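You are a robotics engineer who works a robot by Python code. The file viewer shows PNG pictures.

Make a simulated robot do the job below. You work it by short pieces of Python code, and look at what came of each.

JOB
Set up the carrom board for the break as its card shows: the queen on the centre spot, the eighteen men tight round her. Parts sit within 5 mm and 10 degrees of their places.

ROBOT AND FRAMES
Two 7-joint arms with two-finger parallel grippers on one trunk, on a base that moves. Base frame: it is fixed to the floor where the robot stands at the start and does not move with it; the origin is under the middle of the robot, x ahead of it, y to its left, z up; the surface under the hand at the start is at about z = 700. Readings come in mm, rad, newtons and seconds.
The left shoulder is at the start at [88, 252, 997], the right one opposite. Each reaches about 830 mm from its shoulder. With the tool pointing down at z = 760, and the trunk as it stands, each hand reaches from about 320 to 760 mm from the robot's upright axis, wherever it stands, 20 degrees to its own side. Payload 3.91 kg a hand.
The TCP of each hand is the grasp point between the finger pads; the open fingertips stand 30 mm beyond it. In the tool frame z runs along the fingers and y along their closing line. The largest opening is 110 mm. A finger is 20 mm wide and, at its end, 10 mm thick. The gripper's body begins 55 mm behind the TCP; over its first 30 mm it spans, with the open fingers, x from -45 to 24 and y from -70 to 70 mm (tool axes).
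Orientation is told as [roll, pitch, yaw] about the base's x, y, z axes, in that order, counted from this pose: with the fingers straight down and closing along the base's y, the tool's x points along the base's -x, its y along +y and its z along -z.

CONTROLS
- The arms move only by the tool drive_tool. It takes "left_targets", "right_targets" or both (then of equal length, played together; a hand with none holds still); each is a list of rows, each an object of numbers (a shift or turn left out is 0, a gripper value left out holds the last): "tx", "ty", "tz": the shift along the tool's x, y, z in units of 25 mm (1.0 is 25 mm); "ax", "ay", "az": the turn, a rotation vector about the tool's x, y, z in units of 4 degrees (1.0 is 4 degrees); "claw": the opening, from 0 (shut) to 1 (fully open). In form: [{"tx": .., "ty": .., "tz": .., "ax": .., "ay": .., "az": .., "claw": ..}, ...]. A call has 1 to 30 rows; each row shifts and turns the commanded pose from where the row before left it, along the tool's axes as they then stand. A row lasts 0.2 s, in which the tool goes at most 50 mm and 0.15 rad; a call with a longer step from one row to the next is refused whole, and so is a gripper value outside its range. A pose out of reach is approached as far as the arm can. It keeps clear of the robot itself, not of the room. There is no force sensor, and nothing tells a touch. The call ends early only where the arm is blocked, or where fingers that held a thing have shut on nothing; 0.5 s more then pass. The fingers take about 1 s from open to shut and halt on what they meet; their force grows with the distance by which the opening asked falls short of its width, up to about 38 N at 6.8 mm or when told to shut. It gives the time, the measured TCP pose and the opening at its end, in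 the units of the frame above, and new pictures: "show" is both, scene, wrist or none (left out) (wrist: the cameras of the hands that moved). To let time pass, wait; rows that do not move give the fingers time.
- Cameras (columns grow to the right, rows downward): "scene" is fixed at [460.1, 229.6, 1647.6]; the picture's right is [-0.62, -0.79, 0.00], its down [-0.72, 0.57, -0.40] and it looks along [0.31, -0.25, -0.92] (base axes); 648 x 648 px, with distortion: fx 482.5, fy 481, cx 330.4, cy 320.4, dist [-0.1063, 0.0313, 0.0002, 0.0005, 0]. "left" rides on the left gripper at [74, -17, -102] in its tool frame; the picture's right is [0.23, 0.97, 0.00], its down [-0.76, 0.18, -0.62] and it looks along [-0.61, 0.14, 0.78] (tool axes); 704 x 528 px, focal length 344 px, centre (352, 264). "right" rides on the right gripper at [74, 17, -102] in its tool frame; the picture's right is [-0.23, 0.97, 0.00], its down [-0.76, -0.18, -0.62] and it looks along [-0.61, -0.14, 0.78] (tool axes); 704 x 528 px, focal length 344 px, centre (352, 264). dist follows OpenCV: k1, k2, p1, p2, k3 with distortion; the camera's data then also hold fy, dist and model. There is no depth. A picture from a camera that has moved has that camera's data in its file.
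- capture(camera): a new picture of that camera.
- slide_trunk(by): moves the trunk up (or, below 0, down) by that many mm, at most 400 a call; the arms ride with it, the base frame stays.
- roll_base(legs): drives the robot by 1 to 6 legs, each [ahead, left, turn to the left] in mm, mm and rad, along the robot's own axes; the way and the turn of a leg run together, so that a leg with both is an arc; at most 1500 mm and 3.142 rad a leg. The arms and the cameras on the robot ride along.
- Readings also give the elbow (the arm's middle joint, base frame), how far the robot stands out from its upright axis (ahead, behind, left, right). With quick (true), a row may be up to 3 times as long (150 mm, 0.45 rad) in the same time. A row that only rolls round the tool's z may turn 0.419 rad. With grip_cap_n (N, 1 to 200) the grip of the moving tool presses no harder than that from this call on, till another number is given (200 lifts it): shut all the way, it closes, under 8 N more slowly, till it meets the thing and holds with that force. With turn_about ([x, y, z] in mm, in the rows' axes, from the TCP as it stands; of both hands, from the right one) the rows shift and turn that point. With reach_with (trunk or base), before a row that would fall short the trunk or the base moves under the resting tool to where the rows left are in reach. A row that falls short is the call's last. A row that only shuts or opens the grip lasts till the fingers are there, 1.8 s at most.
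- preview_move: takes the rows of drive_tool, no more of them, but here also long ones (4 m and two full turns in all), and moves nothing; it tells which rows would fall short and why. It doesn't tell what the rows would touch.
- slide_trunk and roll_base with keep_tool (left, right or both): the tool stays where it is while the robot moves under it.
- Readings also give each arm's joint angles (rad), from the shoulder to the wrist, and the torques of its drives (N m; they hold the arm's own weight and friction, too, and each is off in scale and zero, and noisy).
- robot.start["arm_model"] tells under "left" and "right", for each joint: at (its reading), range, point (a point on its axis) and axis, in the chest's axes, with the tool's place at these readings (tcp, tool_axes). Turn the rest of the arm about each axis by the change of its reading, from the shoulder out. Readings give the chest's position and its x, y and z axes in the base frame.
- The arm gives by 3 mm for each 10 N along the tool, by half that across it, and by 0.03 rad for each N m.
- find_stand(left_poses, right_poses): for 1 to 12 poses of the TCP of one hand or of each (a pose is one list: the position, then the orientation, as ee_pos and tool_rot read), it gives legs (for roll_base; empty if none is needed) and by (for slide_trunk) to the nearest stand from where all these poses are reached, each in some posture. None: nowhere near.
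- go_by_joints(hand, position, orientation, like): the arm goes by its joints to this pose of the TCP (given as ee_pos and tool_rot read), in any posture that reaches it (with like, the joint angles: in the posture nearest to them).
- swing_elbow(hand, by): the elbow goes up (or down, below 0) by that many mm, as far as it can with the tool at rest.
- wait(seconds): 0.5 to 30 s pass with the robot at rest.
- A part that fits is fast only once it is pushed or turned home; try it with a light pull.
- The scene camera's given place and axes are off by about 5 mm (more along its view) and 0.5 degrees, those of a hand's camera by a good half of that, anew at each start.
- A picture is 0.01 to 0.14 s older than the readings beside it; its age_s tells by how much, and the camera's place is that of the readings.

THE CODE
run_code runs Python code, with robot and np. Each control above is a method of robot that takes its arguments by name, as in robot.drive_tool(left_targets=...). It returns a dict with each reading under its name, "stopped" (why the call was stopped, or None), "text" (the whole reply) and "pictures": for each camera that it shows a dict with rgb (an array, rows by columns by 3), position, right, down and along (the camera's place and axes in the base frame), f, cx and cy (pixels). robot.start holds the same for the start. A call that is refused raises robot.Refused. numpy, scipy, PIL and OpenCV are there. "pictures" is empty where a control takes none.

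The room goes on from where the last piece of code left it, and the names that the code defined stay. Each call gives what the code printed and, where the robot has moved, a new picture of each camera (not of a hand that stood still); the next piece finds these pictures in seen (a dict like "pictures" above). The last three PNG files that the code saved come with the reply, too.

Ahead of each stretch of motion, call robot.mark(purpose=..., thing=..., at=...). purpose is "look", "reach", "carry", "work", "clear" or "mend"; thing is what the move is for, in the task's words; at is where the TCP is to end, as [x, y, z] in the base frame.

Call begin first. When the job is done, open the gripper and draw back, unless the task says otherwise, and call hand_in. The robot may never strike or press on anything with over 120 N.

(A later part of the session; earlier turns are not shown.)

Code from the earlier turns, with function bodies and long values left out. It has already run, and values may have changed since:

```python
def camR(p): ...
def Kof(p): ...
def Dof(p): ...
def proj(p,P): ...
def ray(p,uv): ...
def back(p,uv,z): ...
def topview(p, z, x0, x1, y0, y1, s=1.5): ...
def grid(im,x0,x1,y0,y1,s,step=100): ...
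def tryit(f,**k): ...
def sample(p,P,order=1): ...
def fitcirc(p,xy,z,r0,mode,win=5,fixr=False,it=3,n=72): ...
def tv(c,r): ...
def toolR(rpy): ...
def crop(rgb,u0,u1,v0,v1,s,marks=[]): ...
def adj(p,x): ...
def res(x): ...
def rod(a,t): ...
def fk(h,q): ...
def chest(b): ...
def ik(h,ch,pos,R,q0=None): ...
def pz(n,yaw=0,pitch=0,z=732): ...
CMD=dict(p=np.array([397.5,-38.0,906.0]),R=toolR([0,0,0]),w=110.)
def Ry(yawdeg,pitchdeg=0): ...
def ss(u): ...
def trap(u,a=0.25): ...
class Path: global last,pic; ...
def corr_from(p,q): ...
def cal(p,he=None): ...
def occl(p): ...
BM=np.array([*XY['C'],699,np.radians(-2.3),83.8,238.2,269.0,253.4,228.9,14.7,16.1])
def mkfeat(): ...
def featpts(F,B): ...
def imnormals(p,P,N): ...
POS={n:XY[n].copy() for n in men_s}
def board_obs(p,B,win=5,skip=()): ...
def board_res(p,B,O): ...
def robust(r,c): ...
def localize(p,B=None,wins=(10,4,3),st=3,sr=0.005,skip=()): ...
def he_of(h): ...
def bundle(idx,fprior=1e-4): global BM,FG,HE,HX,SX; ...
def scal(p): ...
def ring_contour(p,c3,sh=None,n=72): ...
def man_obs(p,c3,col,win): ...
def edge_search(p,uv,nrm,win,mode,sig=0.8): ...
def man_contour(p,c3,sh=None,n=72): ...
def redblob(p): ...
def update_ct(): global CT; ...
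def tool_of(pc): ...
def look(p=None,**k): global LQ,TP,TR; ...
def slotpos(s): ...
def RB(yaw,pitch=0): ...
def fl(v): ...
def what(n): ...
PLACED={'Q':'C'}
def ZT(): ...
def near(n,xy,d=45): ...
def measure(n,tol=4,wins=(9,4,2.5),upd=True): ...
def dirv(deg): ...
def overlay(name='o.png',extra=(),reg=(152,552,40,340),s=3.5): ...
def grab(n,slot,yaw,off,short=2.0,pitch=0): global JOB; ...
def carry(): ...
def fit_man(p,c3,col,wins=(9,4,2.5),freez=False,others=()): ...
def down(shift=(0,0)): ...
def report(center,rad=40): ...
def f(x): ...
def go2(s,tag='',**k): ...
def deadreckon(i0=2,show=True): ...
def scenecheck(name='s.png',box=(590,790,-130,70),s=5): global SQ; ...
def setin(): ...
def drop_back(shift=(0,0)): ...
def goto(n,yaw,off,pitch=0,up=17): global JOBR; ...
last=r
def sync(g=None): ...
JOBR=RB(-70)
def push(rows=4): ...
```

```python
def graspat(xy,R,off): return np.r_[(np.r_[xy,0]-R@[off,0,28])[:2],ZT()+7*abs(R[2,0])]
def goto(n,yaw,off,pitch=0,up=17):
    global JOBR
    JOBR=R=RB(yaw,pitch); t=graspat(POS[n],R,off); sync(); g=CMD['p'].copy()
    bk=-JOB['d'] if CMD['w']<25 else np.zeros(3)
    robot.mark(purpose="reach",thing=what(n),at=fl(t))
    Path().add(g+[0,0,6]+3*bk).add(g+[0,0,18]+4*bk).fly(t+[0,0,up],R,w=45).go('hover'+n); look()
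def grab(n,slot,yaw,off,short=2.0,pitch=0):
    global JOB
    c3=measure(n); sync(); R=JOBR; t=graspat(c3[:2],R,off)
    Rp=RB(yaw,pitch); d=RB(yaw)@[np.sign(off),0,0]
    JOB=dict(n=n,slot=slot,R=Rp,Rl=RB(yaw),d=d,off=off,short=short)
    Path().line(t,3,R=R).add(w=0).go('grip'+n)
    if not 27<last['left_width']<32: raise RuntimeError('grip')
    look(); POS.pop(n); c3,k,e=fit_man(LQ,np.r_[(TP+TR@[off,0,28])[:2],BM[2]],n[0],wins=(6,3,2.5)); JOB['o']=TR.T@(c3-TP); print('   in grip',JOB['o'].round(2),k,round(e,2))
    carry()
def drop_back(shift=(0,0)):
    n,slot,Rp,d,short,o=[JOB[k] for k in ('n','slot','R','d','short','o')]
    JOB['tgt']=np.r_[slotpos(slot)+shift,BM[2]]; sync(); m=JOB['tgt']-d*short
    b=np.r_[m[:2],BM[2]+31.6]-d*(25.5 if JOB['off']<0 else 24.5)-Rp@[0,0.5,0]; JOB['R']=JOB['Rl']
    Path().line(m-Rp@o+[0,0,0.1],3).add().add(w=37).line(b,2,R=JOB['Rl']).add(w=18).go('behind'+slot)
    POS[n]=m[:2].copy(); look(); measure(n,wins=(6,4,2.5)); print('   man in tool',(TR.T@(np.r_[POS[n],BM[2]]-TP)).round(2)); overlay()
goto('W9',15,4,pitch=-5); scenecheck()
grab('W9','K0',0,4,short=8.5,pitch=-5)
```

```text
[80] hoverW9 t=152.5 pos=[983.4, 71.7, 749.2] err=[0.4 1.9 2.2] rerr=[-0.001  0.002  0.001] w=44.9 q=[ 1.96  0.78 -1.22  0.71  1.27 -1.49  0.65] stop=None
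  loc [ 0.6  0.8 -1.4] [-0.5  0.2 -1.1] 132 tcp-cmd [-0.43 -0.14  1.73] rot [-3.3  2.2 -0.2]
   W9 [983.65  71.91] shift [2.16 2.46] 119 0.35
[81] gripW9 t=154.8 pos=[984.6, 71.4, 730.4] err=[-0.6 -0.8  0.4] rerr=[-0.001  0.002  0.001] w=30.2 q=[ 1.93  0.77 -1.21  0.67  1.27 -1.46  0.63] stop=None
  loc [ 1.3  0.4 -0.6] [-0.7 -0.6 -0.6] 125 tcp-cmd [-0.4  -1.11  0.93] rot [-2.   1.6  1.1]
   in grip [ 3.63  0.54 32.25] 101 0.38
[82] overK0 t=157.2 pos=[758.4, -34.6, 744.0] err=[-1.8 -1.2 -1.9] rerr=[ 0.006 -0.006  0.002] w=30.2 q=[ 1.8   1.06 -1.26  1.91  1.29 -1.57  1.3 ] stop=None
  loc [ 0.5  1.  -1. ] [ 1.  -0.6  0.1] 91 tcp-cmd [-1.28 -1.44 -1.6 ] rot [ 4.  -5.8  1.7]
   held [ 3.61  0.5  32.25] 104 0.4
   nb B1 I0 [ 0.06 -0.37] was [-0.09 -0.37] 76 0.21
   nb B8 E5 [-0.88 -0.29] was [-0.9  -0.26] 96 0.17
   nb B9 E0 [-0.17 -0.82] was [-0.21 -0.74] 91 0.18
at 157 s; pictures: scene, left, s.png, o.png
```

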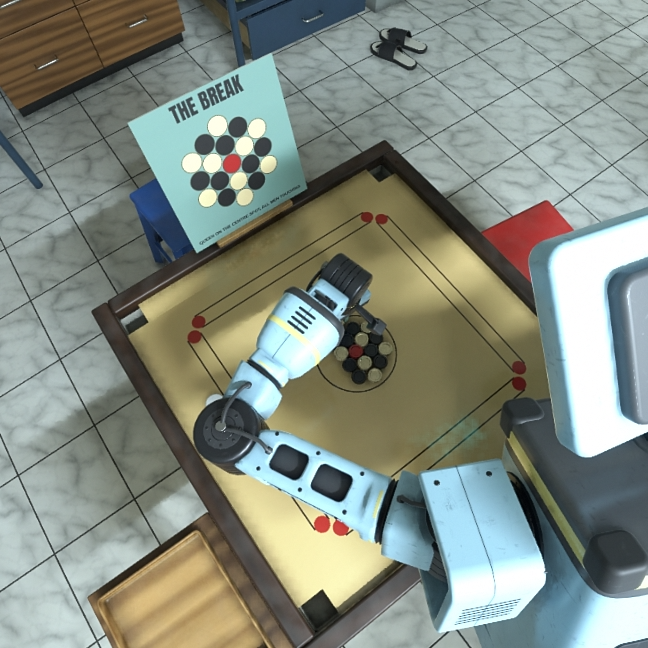

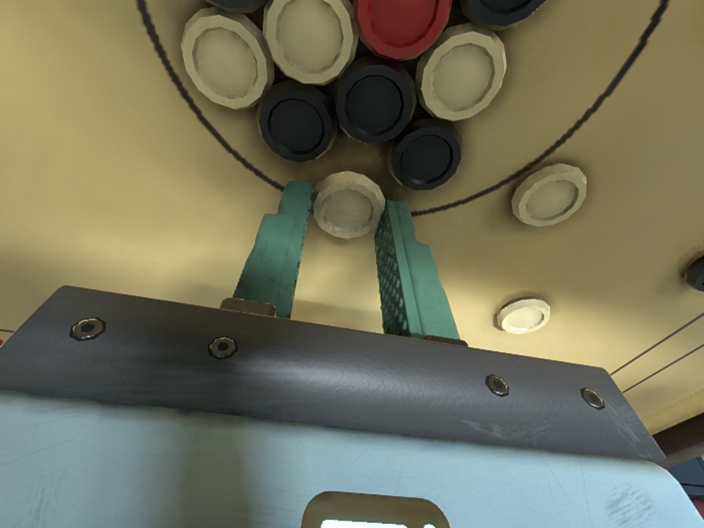

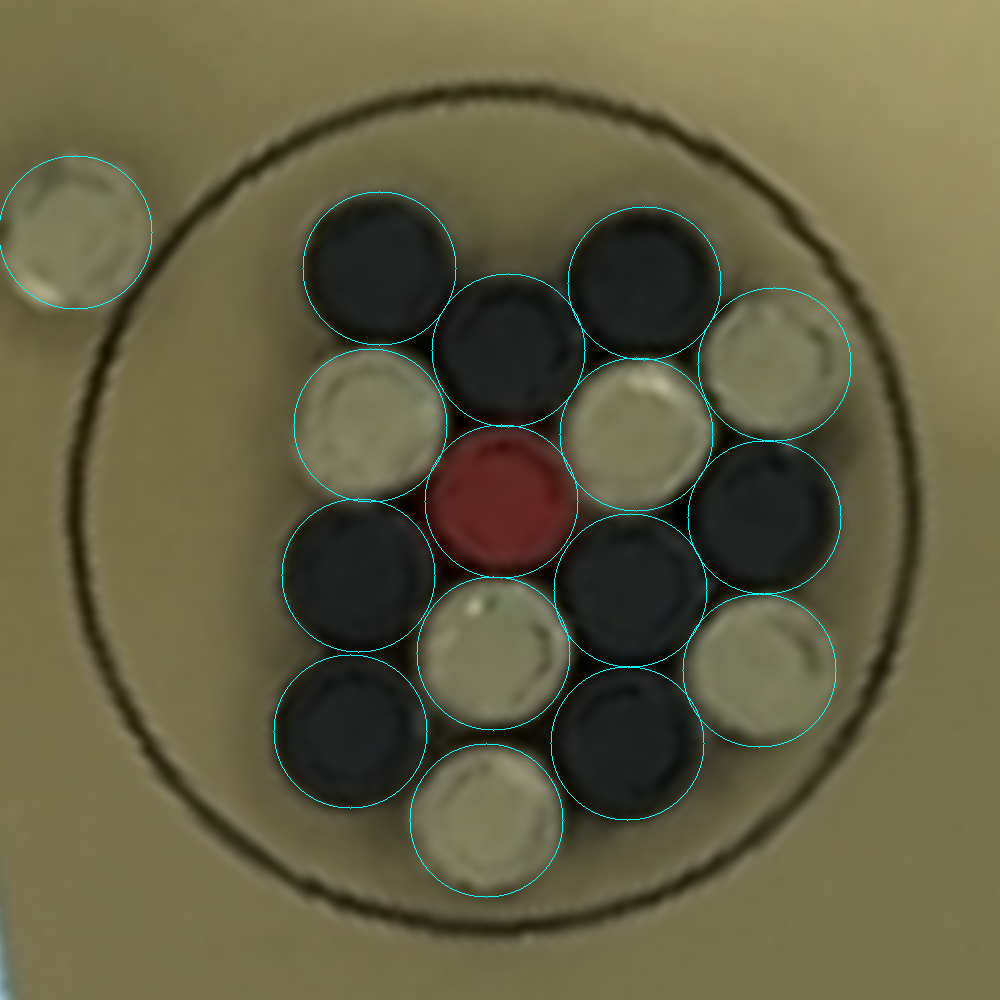

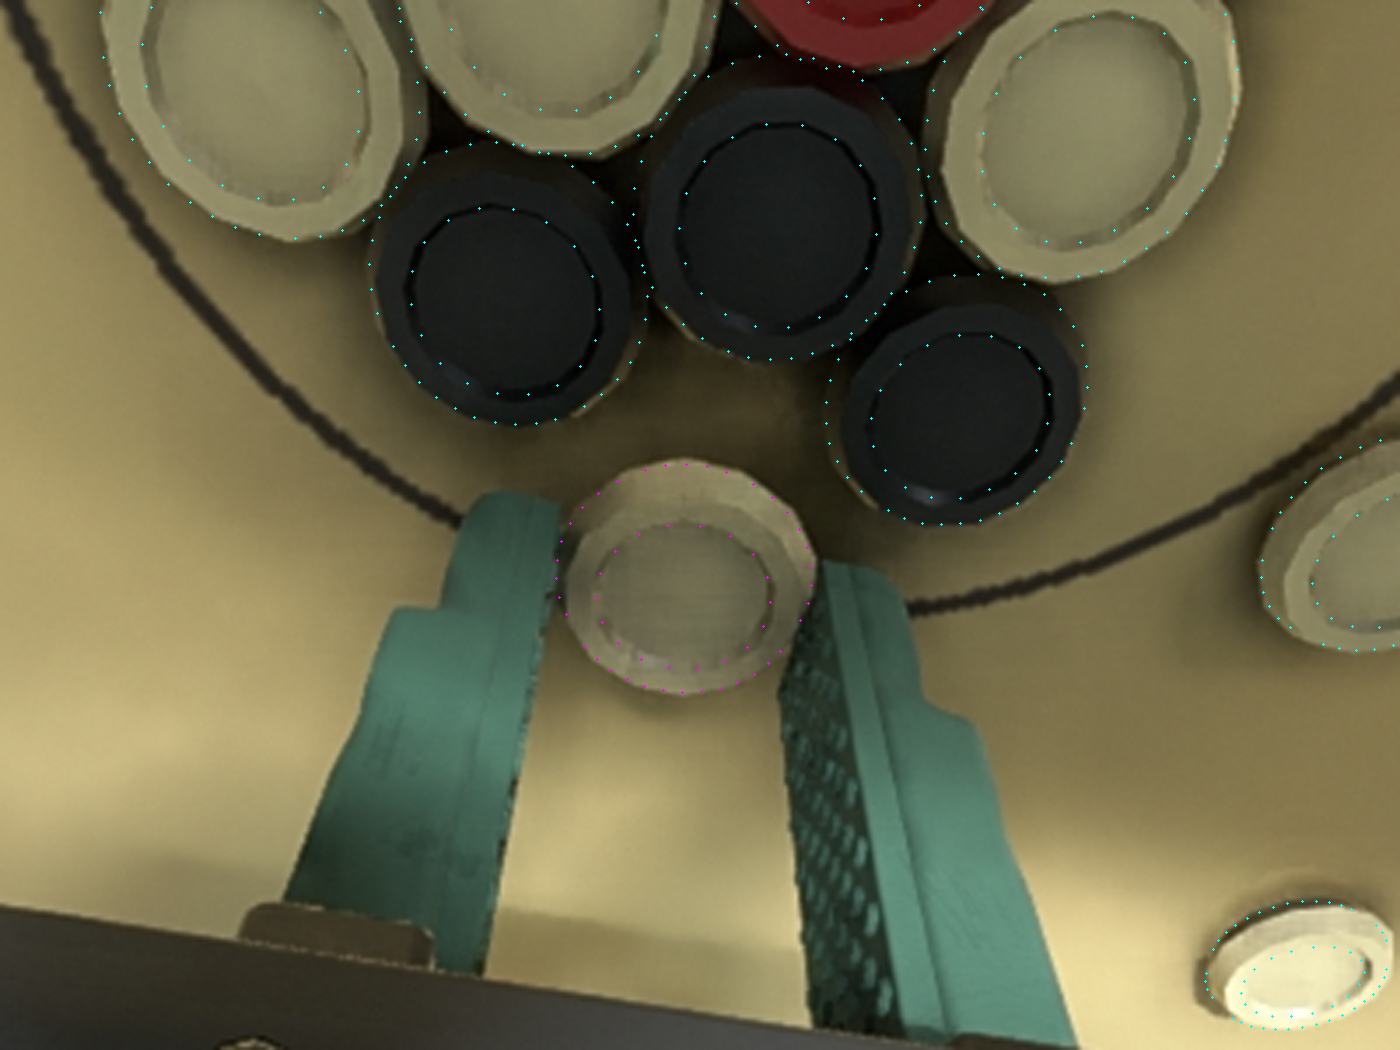

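```python
JOB['short']=9.5
drop_back(shift=(-1.1,-0.5)); push(); overlay('b.png')
goto('B7',-45,-2.5); scenecheck()
grab('B7','E1',-90,-2.5,short=3.0)
```

```text
[83] behindK0 t=160.5 pos=[784.5, -36.1, 730.4] err=[ 0.7 -1.3  0.4] rerr=[ 0.003 -0.004  0.001] w=19.0 q=[ 1.79  1.01 -1.25  1.72  1.35 -1.57  1.17] stop=None
  loc [ 1.3 -0.  -0.9] [-1.1 -0.8 -0.4] 76 tcp-cmd [ 0.59 -0.63  0.23] rot [-0.4 -5.1  0.3]
   W9 [759.15 -33.35] shift [-0.15  0.  ] 121 0.52
   man in tool [25.42  1.12 31.7 ]
[84] pushK0 t=161.6 pos=[771.2, -35.4, 730.2] err=[ 0.4 -1.4  0.2] rerr=[ 0.001 -0.004  0.001] w=19.0 q=[ 1.78  1.03 -1.25  1.78  1.35 -1.57  1.21] stop=None
  loc [1.2 0.7 0.3] [ 0.9 -1.5 -0.1] 83 tcp-cmd [ 0.54 -1.34 -0.19] rot [-0.8 -4.7  0.8]
    B1 I0 [ 0.08 -0.33] was [-0.09 -0.37] 78 0.24 
    B8 E5 [-0.96 -0.22] was [-0.9  -0.26] 92 0.24 
    B9 E0 [-0.19 -0.78] was [-0.21 -0.74] 91 0.2 
    W9 K0 [ 0.18 -1.57] was [-1.1 -0.5] 105 0.44 
   man in tool [20.43  0.55 31.23] left 1.32
[85] push2K0 t=162.2 pos=[769.1, -36.3, 730.0] err=[-0.4 -2.3  0. ] rerr=[ 0.001 -0.004  0.001] w=19.0 q=[ 1.77  1.03 -1.25  1.78  1.35 -1.57  1.21] stop=None
  loc [ 0.4  0.1 -0.9] [-0.2 -0.7 -0. ] 84 tcp-cmd [ 0.64 -1.01 -0.19] rot [-0.3 -4.  -0.1]
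    B1 I0 [-0.4  -0.31] was [ 0.08 -0.33] 77 0.23 
    B8 E5 [-1.1  -0.38] was [-0.96 -0.22] 93 0.24 
    B9 E0 [-0.16 -0.85] was [-0.19 -0.78] 96 0.19 
    W9 K0 [-0.92 -1.19] was [-1.1 -0.5] 99 0.34 
[86] hoverB7 t=164.7 pos=[765.3, 176.4, 746.5] err=[0.6 2.5 0.2] rerr=[ 0.001  0.002 -0.002] w=44.9 q=[ 1.67  1.58 -1.24  1.89  1.52 -1.39  0.01] stop=None
  loc [-0.1 -0.9  0.5] [-1.8  1.2 -0.8] 112 tcp-cmd [0.52 2.72 0.28] rot [-4.   0.9  0.4]
   B7 [766.7  172.71] shift [0.28 0.63] 105 0.22
[87] gripB7 t=167.1 pos=[765.1, 176.1, 729.6] err=[0.1 1.5 0.3] rerr=[-0.    -0.001  0.004] w=29.8 q=[ 1.64  1.57 -1.25  1.87  1.5  -1.35  0.02] stop=None
  loc [-0.2  0.5 -0.2] [-1.   0.9  0.8] 95 tcp-cmd [1.3  0.96 0.82] rot [-1.4  0.5  2.4]
   in grip [-2.76  0.45 31.72] 73 0.29
[88] overE1 t=169.5 pos=[690.8, 27.8, 744.3] err=[-0.3 -1.4 -0.9] rerr=[ 0.003 -0.001 -0.002] w=29.7 q=[ 1.74  1.3  -1.28  2.16  1.39 -1.52 -0.24] stop=None
  loc [-0.4  0.3 -0.1] [-0.   0.9 -0.1] 95 tcp-cmd [ 0.96  1.07 -0.83] rot [ 5.4  0.4 -2.9]
   held [-2.68  0.45 31.73] 88 0.19
   nb W4 I1 [-0.2  -0.33] was [-0.59 -0.01] 41 0.45
   nb B3 I2 [0.17 1.2 ] was [0.23 1.13] 17 0.06
at 170 s; pictures: scene, left, b.png, s.png, o.png
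```

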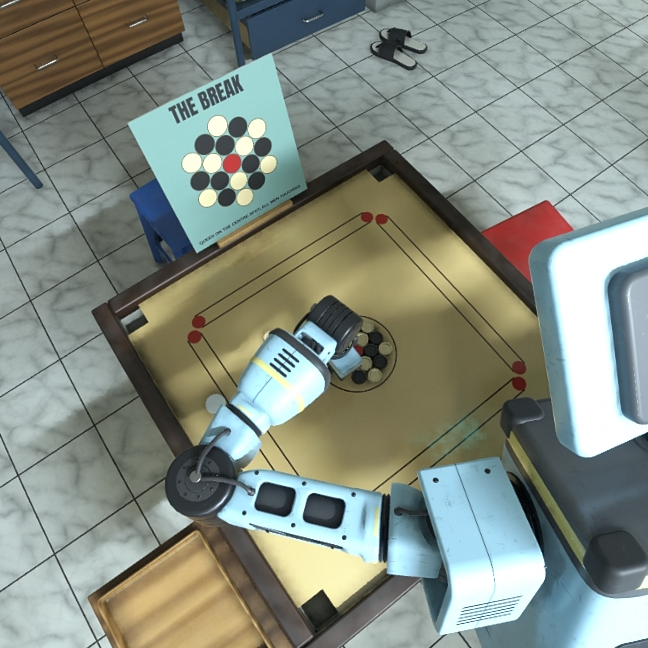

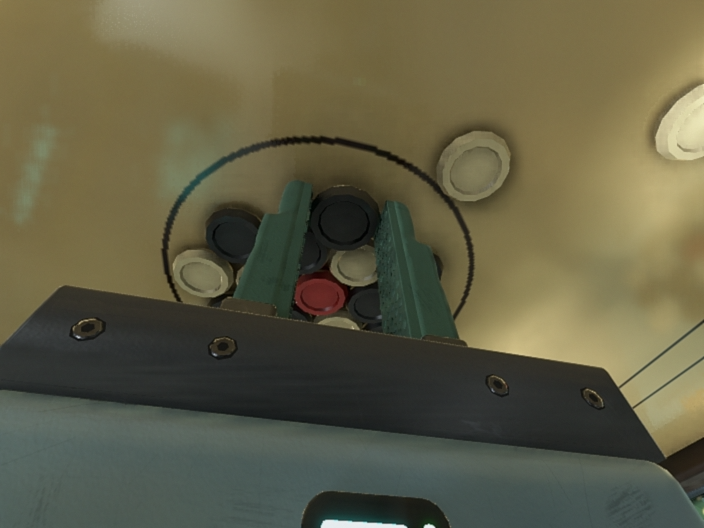

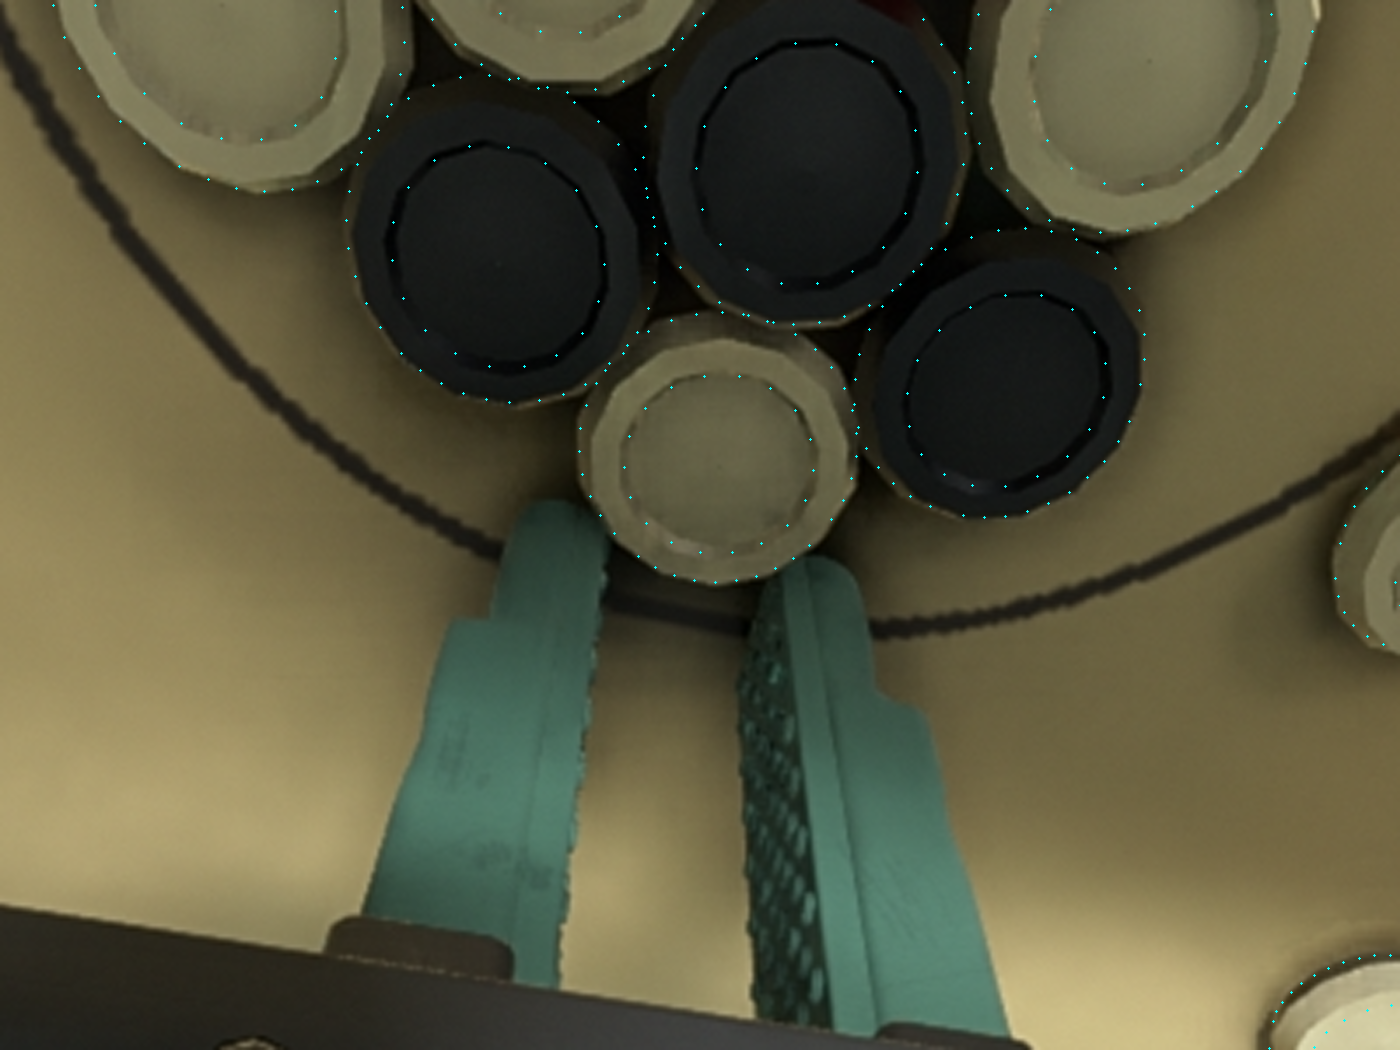

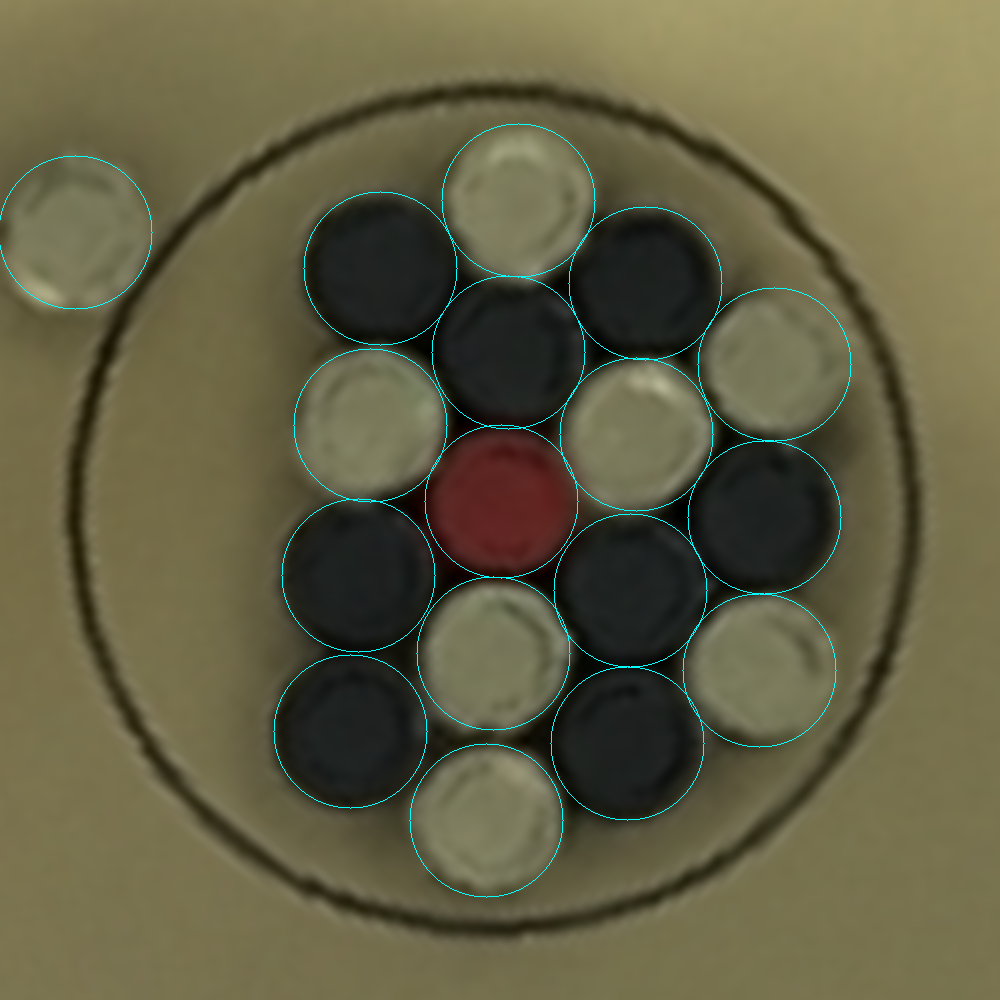

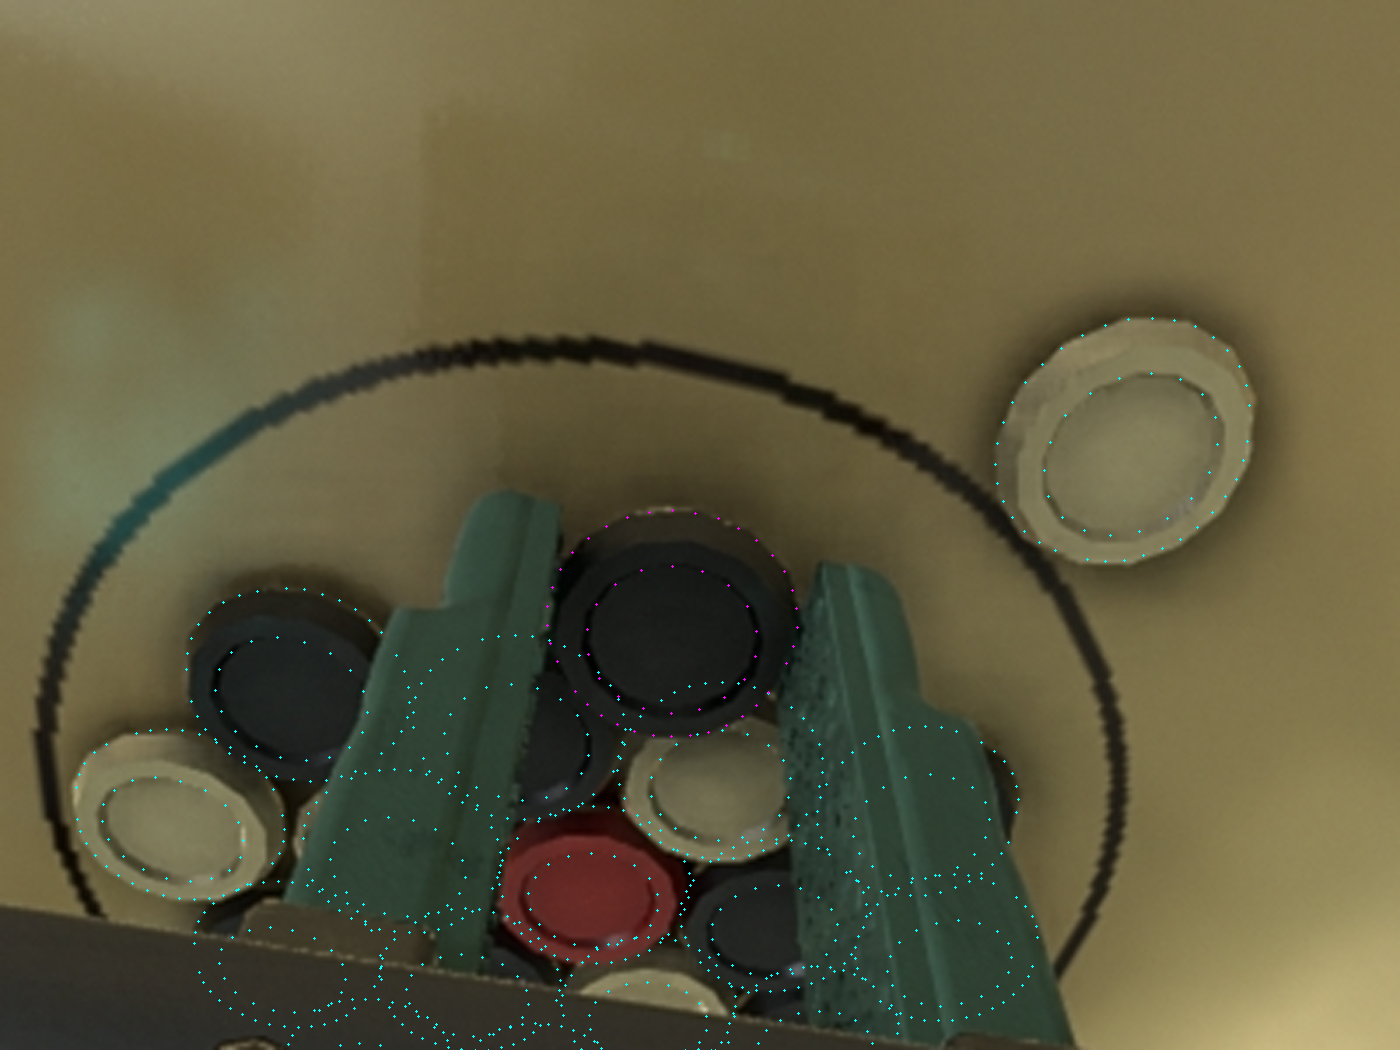

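```python
down(shift=(0.2,-0.5)); setin(); measure('W6')
tgt=np.r_[slotpos('K1')+[-0.4,-0.6],BM[2]]; d=np.r_[tgt[:2]-POS['W6'],0]; print(np.linalg.norm(d)); d/=np.linalg.norm(d)
R=Ry(np.degrees(np.arctan2(d[1],d[0]))); print(np.degrees(np.arctan2(d[1],d[0])-BM[3]))
JOB=dict(n='W6',slot='K1',R=R,Rl=R,d=d,off=-4,tgt=tgt)
b=np.r_[POS['W6'],BM[2]+31.6]-d*28-R@[0,0.5,0]; sync(); g=CMD['p'].copy()
robot.mark(purpose="reach",thing="a white man",at=fl(b))
Path().add(g+[0,0,6]).add(g+[0,0,18]).fly(b+[0,0,16],R,w=18,bump=4).go('hoverW6'); look(); measure('W6',tol=2); overlay('b.png')
sync(); pd=10.4+np.sqrt(15.3**2-(last['left_width']/2)**2); e=np.r_[tgt[:2],BM[2]+31.6]-d*pd-R@[0,0.5,0]
robot.mark(purpose="work",thing="a white man",at=fl(e))
pa=Path().line(b,3).line(e-d*10,7,ease=False).line(e-d*1.0,4); pa.go('slideK1')
PLACED['W6']='K1'; POS['W6']=(tgt-d)[:2]; look(); report(tgt); left=(tgt[:2]-POS['W6'])@d[:2]; print('left',left,TR.T@(np.r_[POS['W6'],BM[2]]-TP)); overlay()
```

```text
[89] downE1 t=170.5 pos=[690.3, 27.8, 730.8] err=[-1.  -0.9  0.3] rerr=[ 0.002  0.001 -0.002] w=29.7 q=[ 1.72  1.3  -1.29  2.15  1.36 -1.49 -0.24] stop=None
  loc [-0.3  0.9 -0.8] [ 1.3  1.2 -0.1] 87 tcp-cmd [0.03 0.69 0.04] rot [ 3.5  0.1 -0. ]
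   held [-2.67  0.44 31.72] 81 0.11 to target [-0.13 -3.91 -0.33]
[90] setE1 t=171.4 pos=[690.5, 23.7, 730.5] err=[-0.6 -1.5  0.3] rerr=[ 0.001  0.001 -0.002] w=36.7 q=[ 1.72  1.28 -1.29  2.15  1.36 -1.5  -0.23] stop=None
  loc [-1.3  1.6  0.2] [ 0.7  0.4 -0.8] 85 tcp-cmd [ 0.51  0.53 -0.21] rot [ 3.7  0.4 -0.3]
    W4 I1 [-0.35 -0.25] was [-0.59 -0.01] 66 0.24 
    B3 I2 [0.07 0.74] was [0.23 1.13] 29 0.27 (weak)
    B7 E1 [ 0.63 -0.08] was [ 0.2 -0.5] 84 0.11 
   W6 [743.91  54.77] shift [ 0.38 -0.29] 136 0.43
39.85778211535013
-121.4959659235783
[91] hoverW6 t=173.5 pos=[758.3, 78.1, 746.9] err=[-0.8 -0.2  0.9] rerr=[0.001 0.003 0.   ] w=17.5 q=[ 1.73  1.35 -1.24  1.93  1.44 -1.5  -1.07] stop=None
  loc [-0.1  0.5 -0.4] [ 0.5  0.1 -0.1] 67 tcp-cmd [ 0.68  0.44 -0.5 ] rot [1.5 3.9 1.5]
   W6 [743.56  54.79] shift [-0.35  0.02] 57 0.25
[92] slideK1 t=176.4 pos=[734.4, 40.9, 729.7] err=[-0.3 -0.9 -0.3] rerr=[-0.001  0.004  0.003] w=17.5 q=[ 1.76  1.29 -1.31  2.    1.4  -1.48 -0.92] stop=None
  loc [-0.6  1.7 -0.5] [ 2.4  0.9 -0.1] 70 tcp-cmd [ 0.78 -0.25 -0.05] rot [2.4 3.3 2.3]
    W4 I1 [-1.91 -0.77] was [-0.35 -0.25] 12 0.26 (weak)
    B9 E0 [-0.5  -1.85] was [-0.16 -0.85] 15 0.39 (weak)
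    B7 E1 [ 0.42 -0.33] was [ 0.63 -0.08] 49 0.27 
    W6 K1 [0.97 0.33] was [0.16 0.23] 43 0.35 
left 1.5369934422054337 [-22.644   0.421  31.545]
at 176 s; pictures: scene, left, b.png, o.png
```

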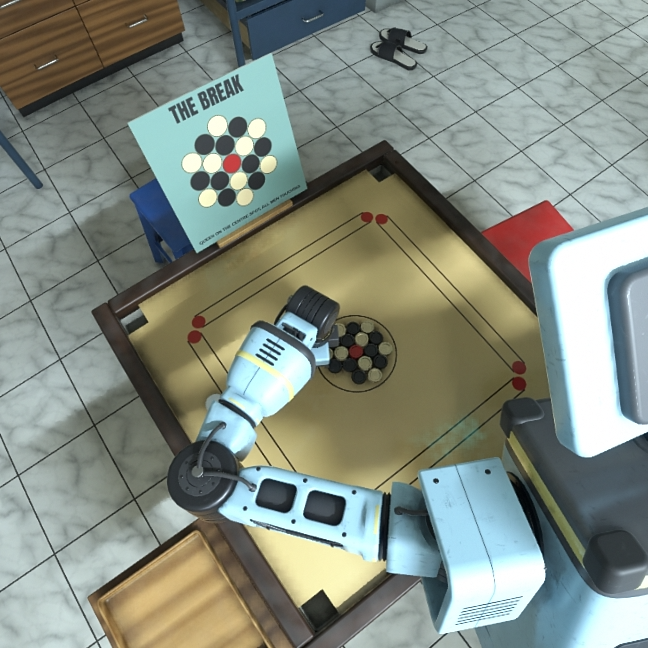

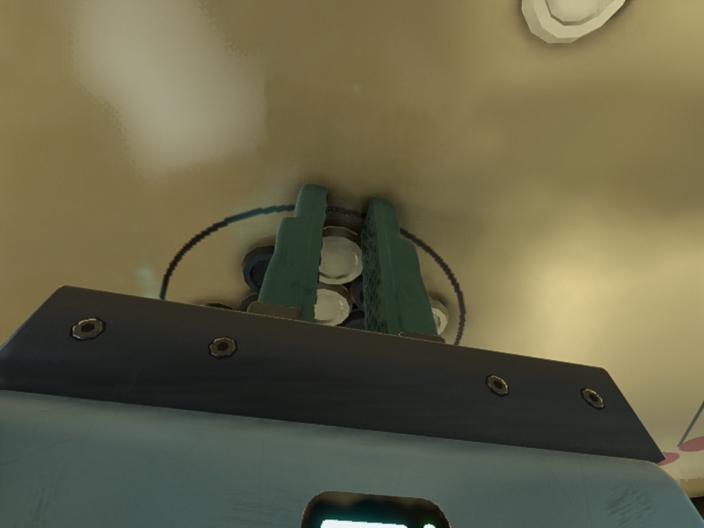

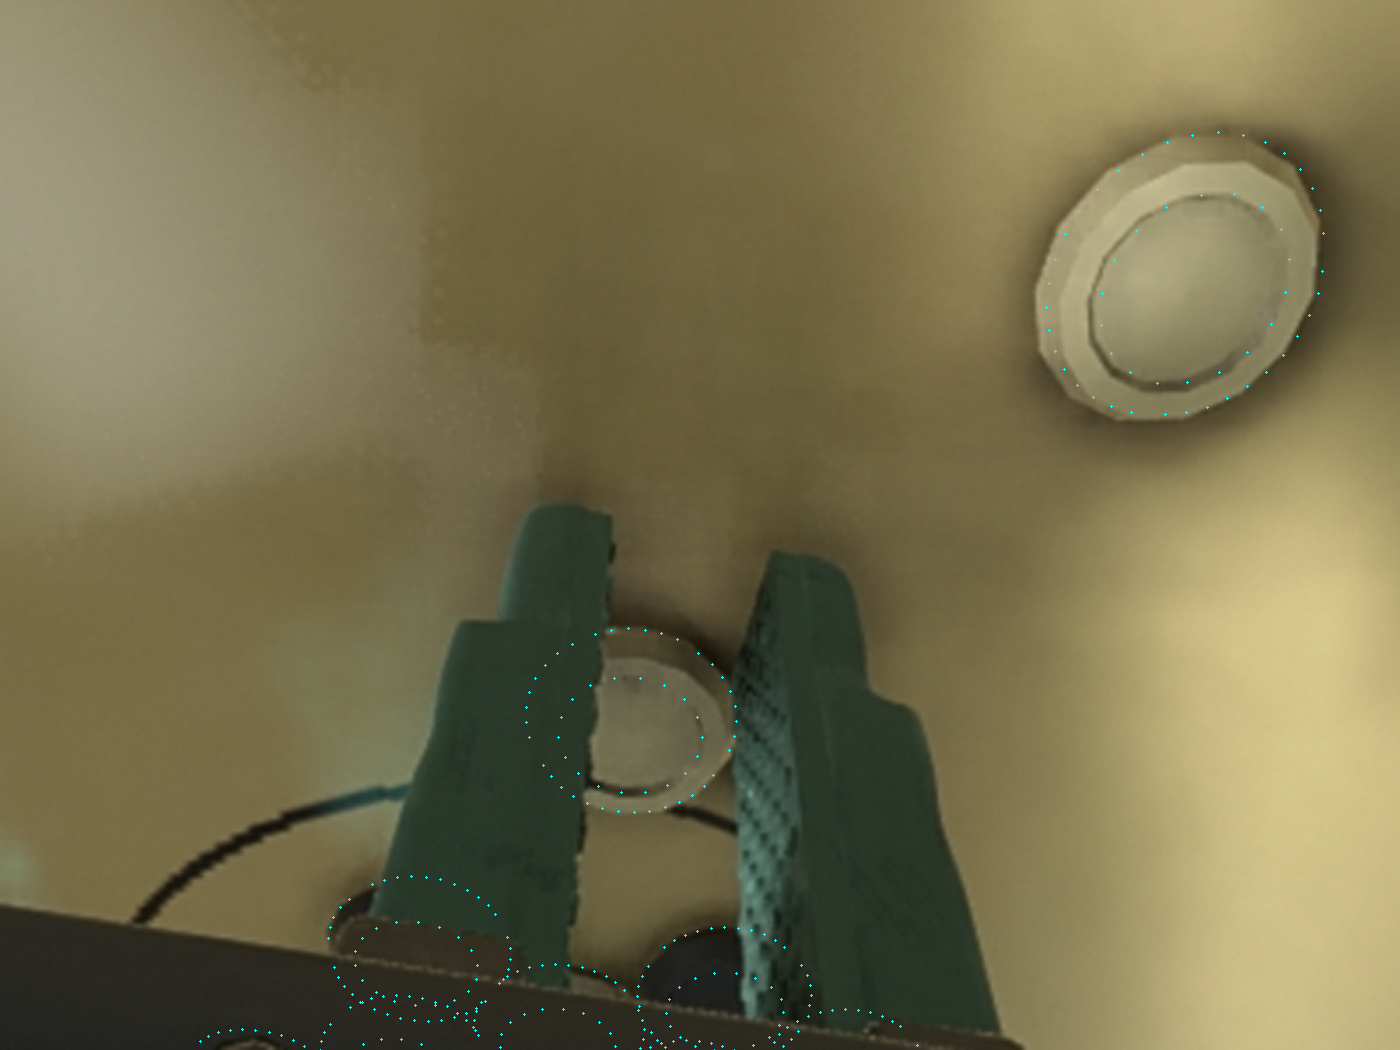

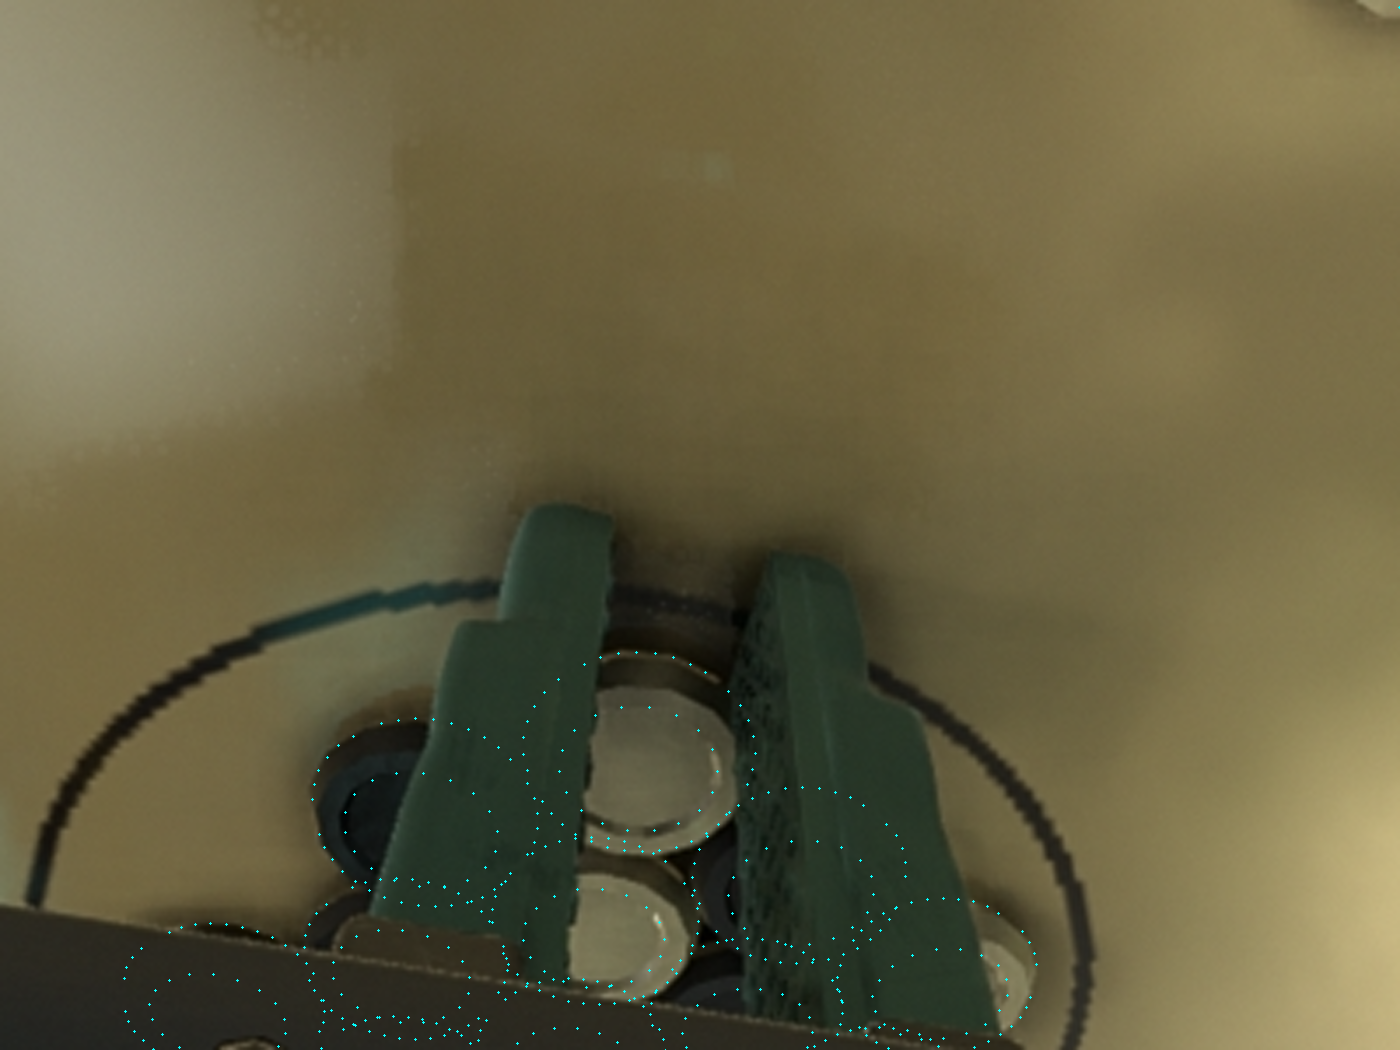

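```python
sync(); Path().line(CMD['p']+d*1.4,2).go('push2K1'); POS['W6']=tgt[:2].copy(); look(); report(tgt)
goto('W7',-90,-4); scenecheck()
grab('W7','K2',-60,-4,short=9.5)
```

```text
[93] push2K1 t=176.9 pos=[732.6, 39.5, 731.7] err=[-1.4 -1.1  1.7] rerr=[-0.001  0.003  0.003] w=17.5 q=[ 1.76  1.29 -1.31  2.    1.4  -1.48 -0.92] stop=None
  loc [-1.6  1.5  0. ] [0.7 0.9 0.6] 74 tcp-cmd [0.66 0.57 0.94] rot [1.1 4.7 1.5]
    W4 I1 [-0.42 -0.3 ] was [-0.35 -0.25] 15 0.17 (weak)
    B9 E0 [-4.14  0.08] was [-0.16 -0.85] 10 0.13 (weak)
    B7 E1 [ 0.37 -0.53] was [ 0.42 -0.33] 49 0.27 
    W6 K1 [ 0.53 -0.32] was [-0.4 -0.6] 37 0.29 
[94] hoverW7 t=179.1 pos=[825.4, 92.8, 745.1] err=[-0.7 -0.9 -1.2] rerr=[ 0.002 -0.003 -0.   ] w=44.8 q=[ 1.78  1.26 -1.23  1.65  1.44 -1.52 -0.71] stop=None
  loc [-0.8  0.7 -0.6] [-0.2  0.1  0.7] 108 tcp-cmd [ 0.25 -0.05 -0.82] rot [-0.  -1.9  0.4]
   W7 [825.12  89.79] shift [-0.78  0.05] 130 0.35
[95] gripW7 t=181.4 pos=[825.3, 93.3, 731.2] err=[ 0.  -0.5  1.9] rerr=[-0.    -0.    -0.001] w=29.5 q=[ 1.75  1.26 -1.24  1.64  1.43 -1.48 -0.72] stop=None
  loc [-1.1  0.1 -0.1] [-1.5  1.4  0.4] 88 tcp-cmd [0.04 0.38 0.33] rot [-1.   0.  -0.7]
   in grip [-4.74  0.45 31.24] 108 0.33
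[96] overK2 t=183.5 pos=[651.4, 37.4, 742.4] err=[-2.   0.3 -2.3] rerr=[ 0.003  0.001 -0.002] w=29.4 q=[ 1.72  1.37 -1.28  2.3   1.38 -1.5   0.37] stop=None
  loc [ 0.   0.3 -0.2] [ 0.4 -0.7  0.1] 94 tcp-cmd [-0.83  1.54 -1.99] rot [ 0.5  2.9 -3.7]
   held [-4.69  0.44 31.24] 90 0.36
   nb B3 I2 [0.07 0.97] was [0.23 1.13] 54 0.09
   nb B5 E2 [-0.02  2.58] was [-0.1   1.52] 10 0.43
   nb B7 E1 [0.54 0.03] was [ 0.37 -0.53] 18 0.09
at 183 s; pictures: scene, left, s.png, o.png
```

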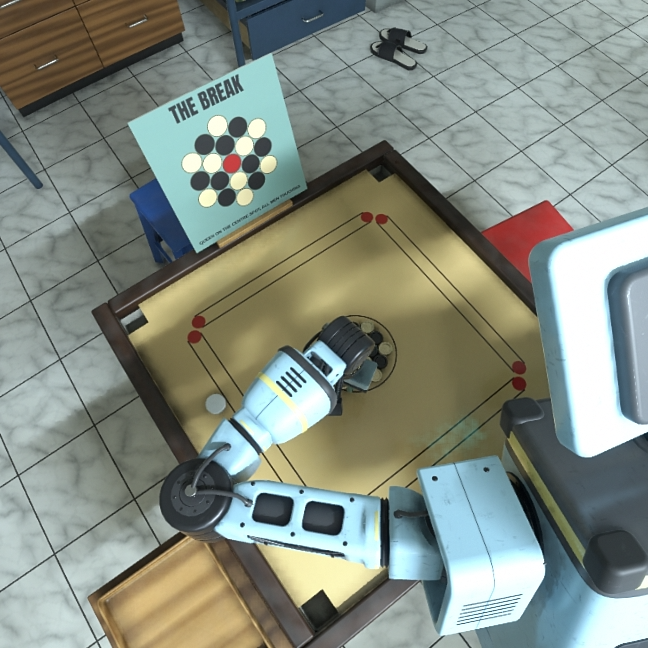

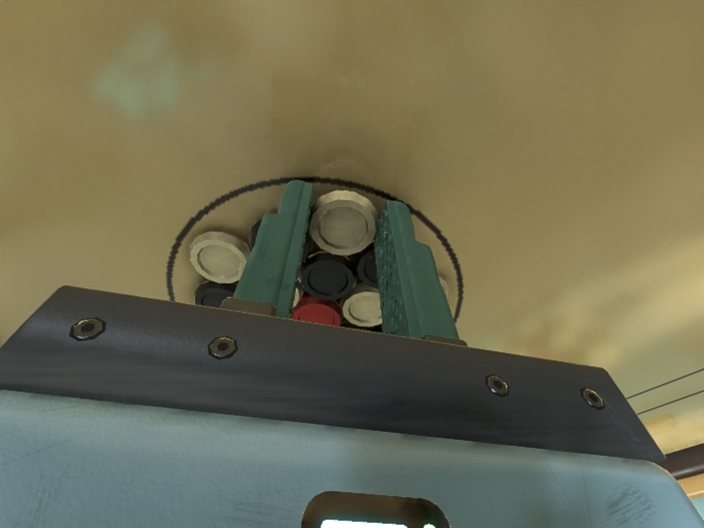

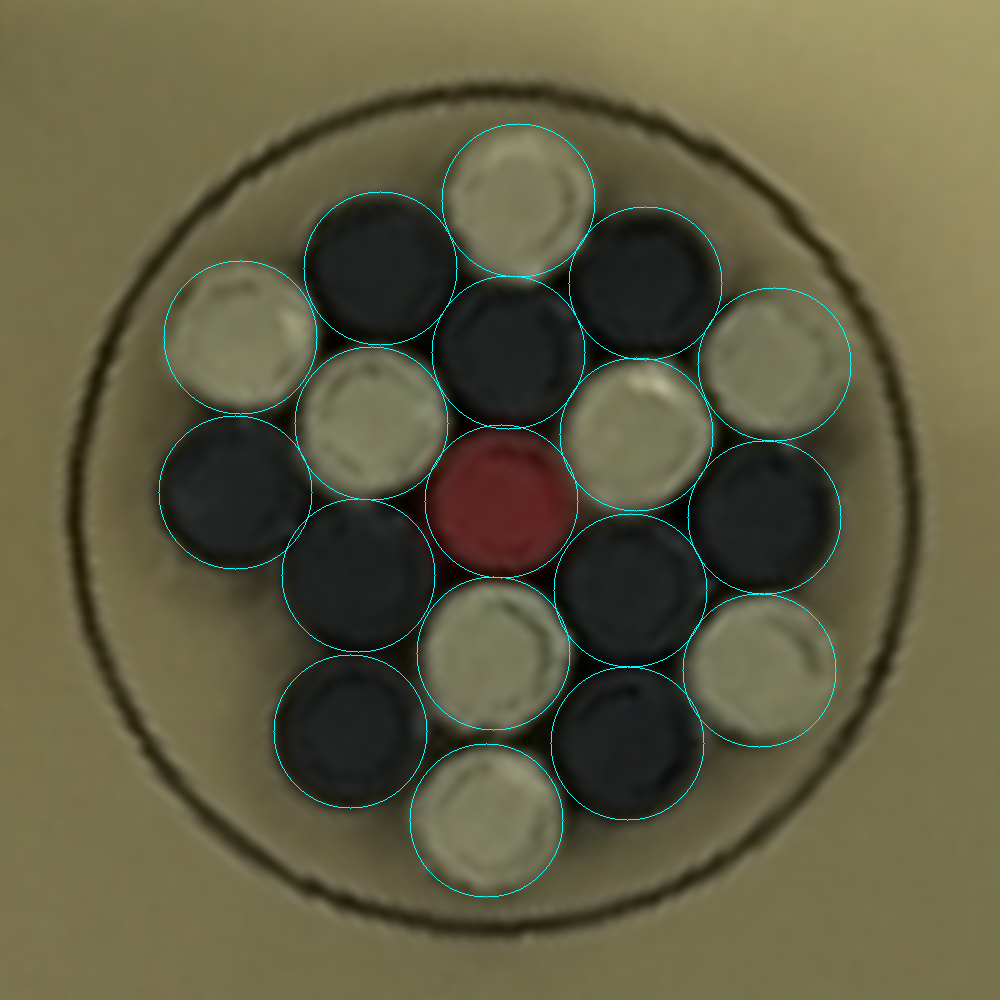

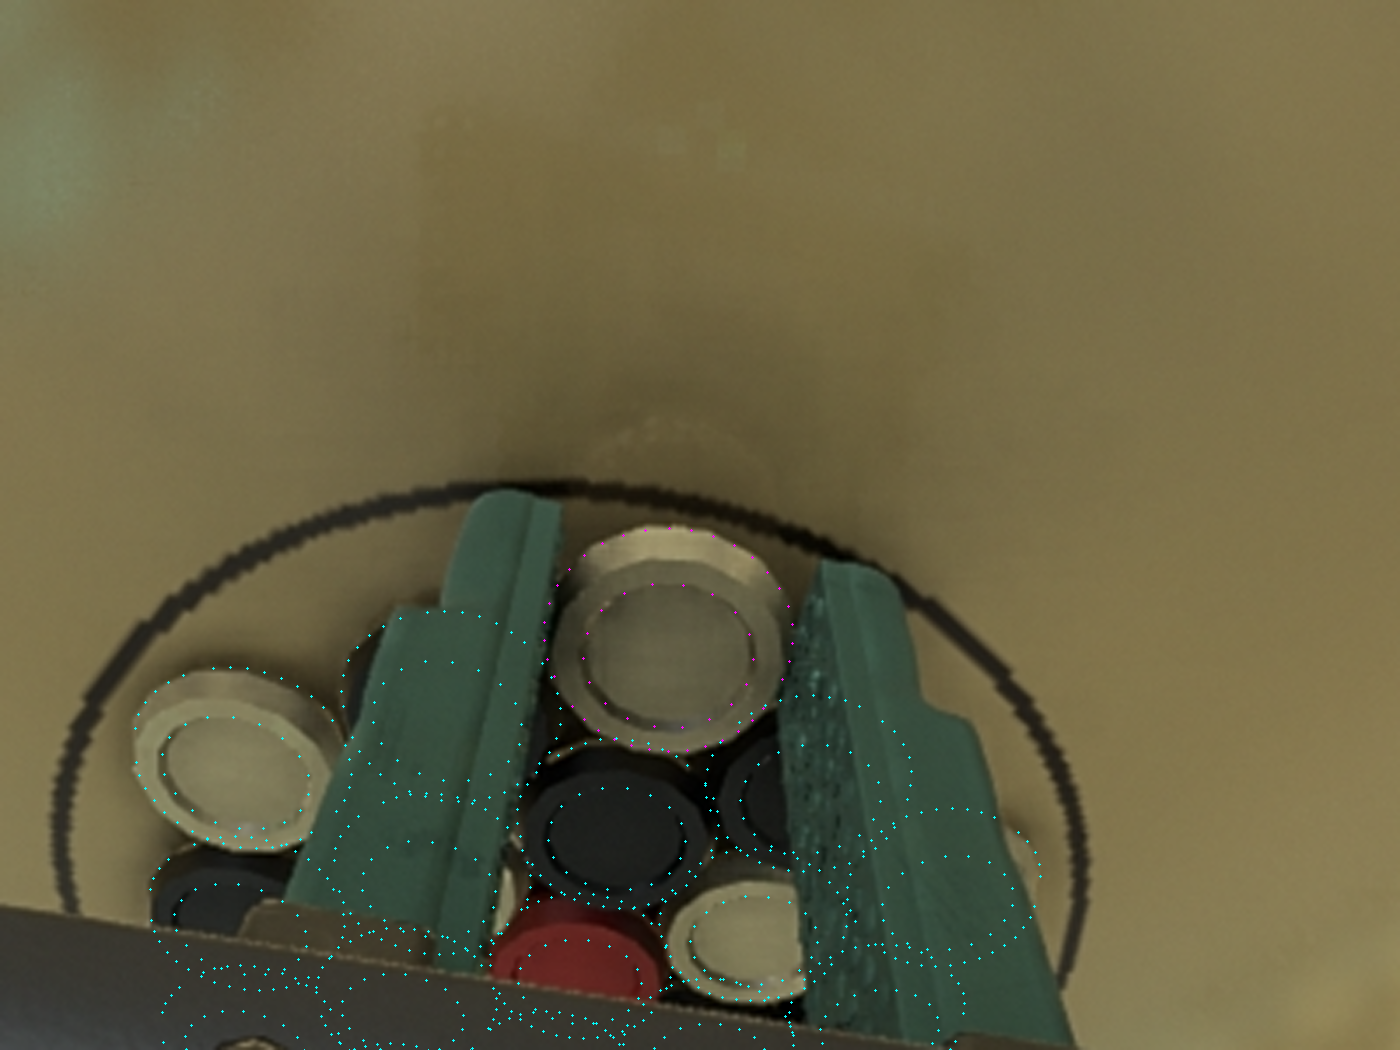

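```python
drop_back(shift=(0.7,-0.2)); push()
print('K3:'); report(slotpos('K3'),10)
for m in PLACED: print(m,PLACED[m],(POS[m]-slotpos(PLACED[m])).round(1),round(min(np.linalg.norm(POS[m]-POS[k]) for k in PLACED if k!=m),1))
```

```text
[97] behindK2 t=186.7 pos=[644.4, 53.8, 729.6] err=[ 0.  -1.4 -0.4] rerr=[ 0.004  0.001 -0.002] w=17.7 q=[ 1.67  1.42 -1.3   2.33  1.35 -1.45  0.35] stop=None
  loc [-0.3  0.8  0.3] [ 0.7 -0.8  0. ] 50 tcp-cmd [ 0.11 -0.79 -0.24] rot [ 0.4  1.6 -1.8]
   W7 [656.39  32.93] shift [-0.29  0.03] 78 0.37
   man in tool [-24.62   0.61  31.33]
[98] pushK2 t=187.9 pos=[650.1, 44.3, 729.3] err=[-0.1 -0.3 -0.8] rerr=[-0.    -0.    -0.002] w=17.7 q=[ 1.68  1.38 -1.29  2.3   1.35 -1.47  0.36] stop=None
  loc [-1.1  0.6  0.4] [ 0.2  0.6 -0.6] 75 tcp-cmd [0.01 0.03 0.07] rot [ 1.8  2.4 -2.9]
    B3 I2 [0.39 0.31] was [0.23 1.13] 12 0.24 (weak)
    B5 E2 [-0.21  1.17] was [-0.1   1.52] 31 0.11 
    B7 E1 [ 5.76 -5.05] was [ 0.37 -0.53] 0 0.0 (weak)
    W7 K2 [0.43 0.03] was [ 0.7 -0.2] 42 0.17 
   man in tool [-22.66   0.29  31.68] left 0.33
K3:
    W1 K3 [-1.23 -0.64] was [-1.47  0.33] 76 0.48 
Q C [ 0.7 -0.1] 29.8
B1 I0 [-0.4 -0.3] 29.8
W4 I1 [-0.3 -0.2] 30.2
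W3 I5 [-0.4  0.2] 30.1
B3 I2 [0.2 1.1] 29.6
B2 I4 [-0.7  0. ] 30.2
W2 I3 [1.1 0.2] 30.2
B5 E2 [-0.2  1.2] 30.3
B4 E3 [-0.4 -0.5] 30.1
W1 K3 [-1.2 -0.6] 31.2
W5 K4 [-0.1  0.5] 30.1
B6 E4 [-0.5  0.7] 30.5
B8 E5 [-1.1 -0.4] 30.2
W8 K5 [-0.8  0. ] 30.4
B9 E0 [-0.2 -0.8] 30.6
W9 K0 [-0.9 -1.2] 30.3
B7 E1 [ 0.4 -0.5] 29.6
W6 K1 [ 0.5 -0.3] 31.1
W7 K2 [0.4 0. ] 29.8
at 188 s; pictures: scene, left, o.png
```

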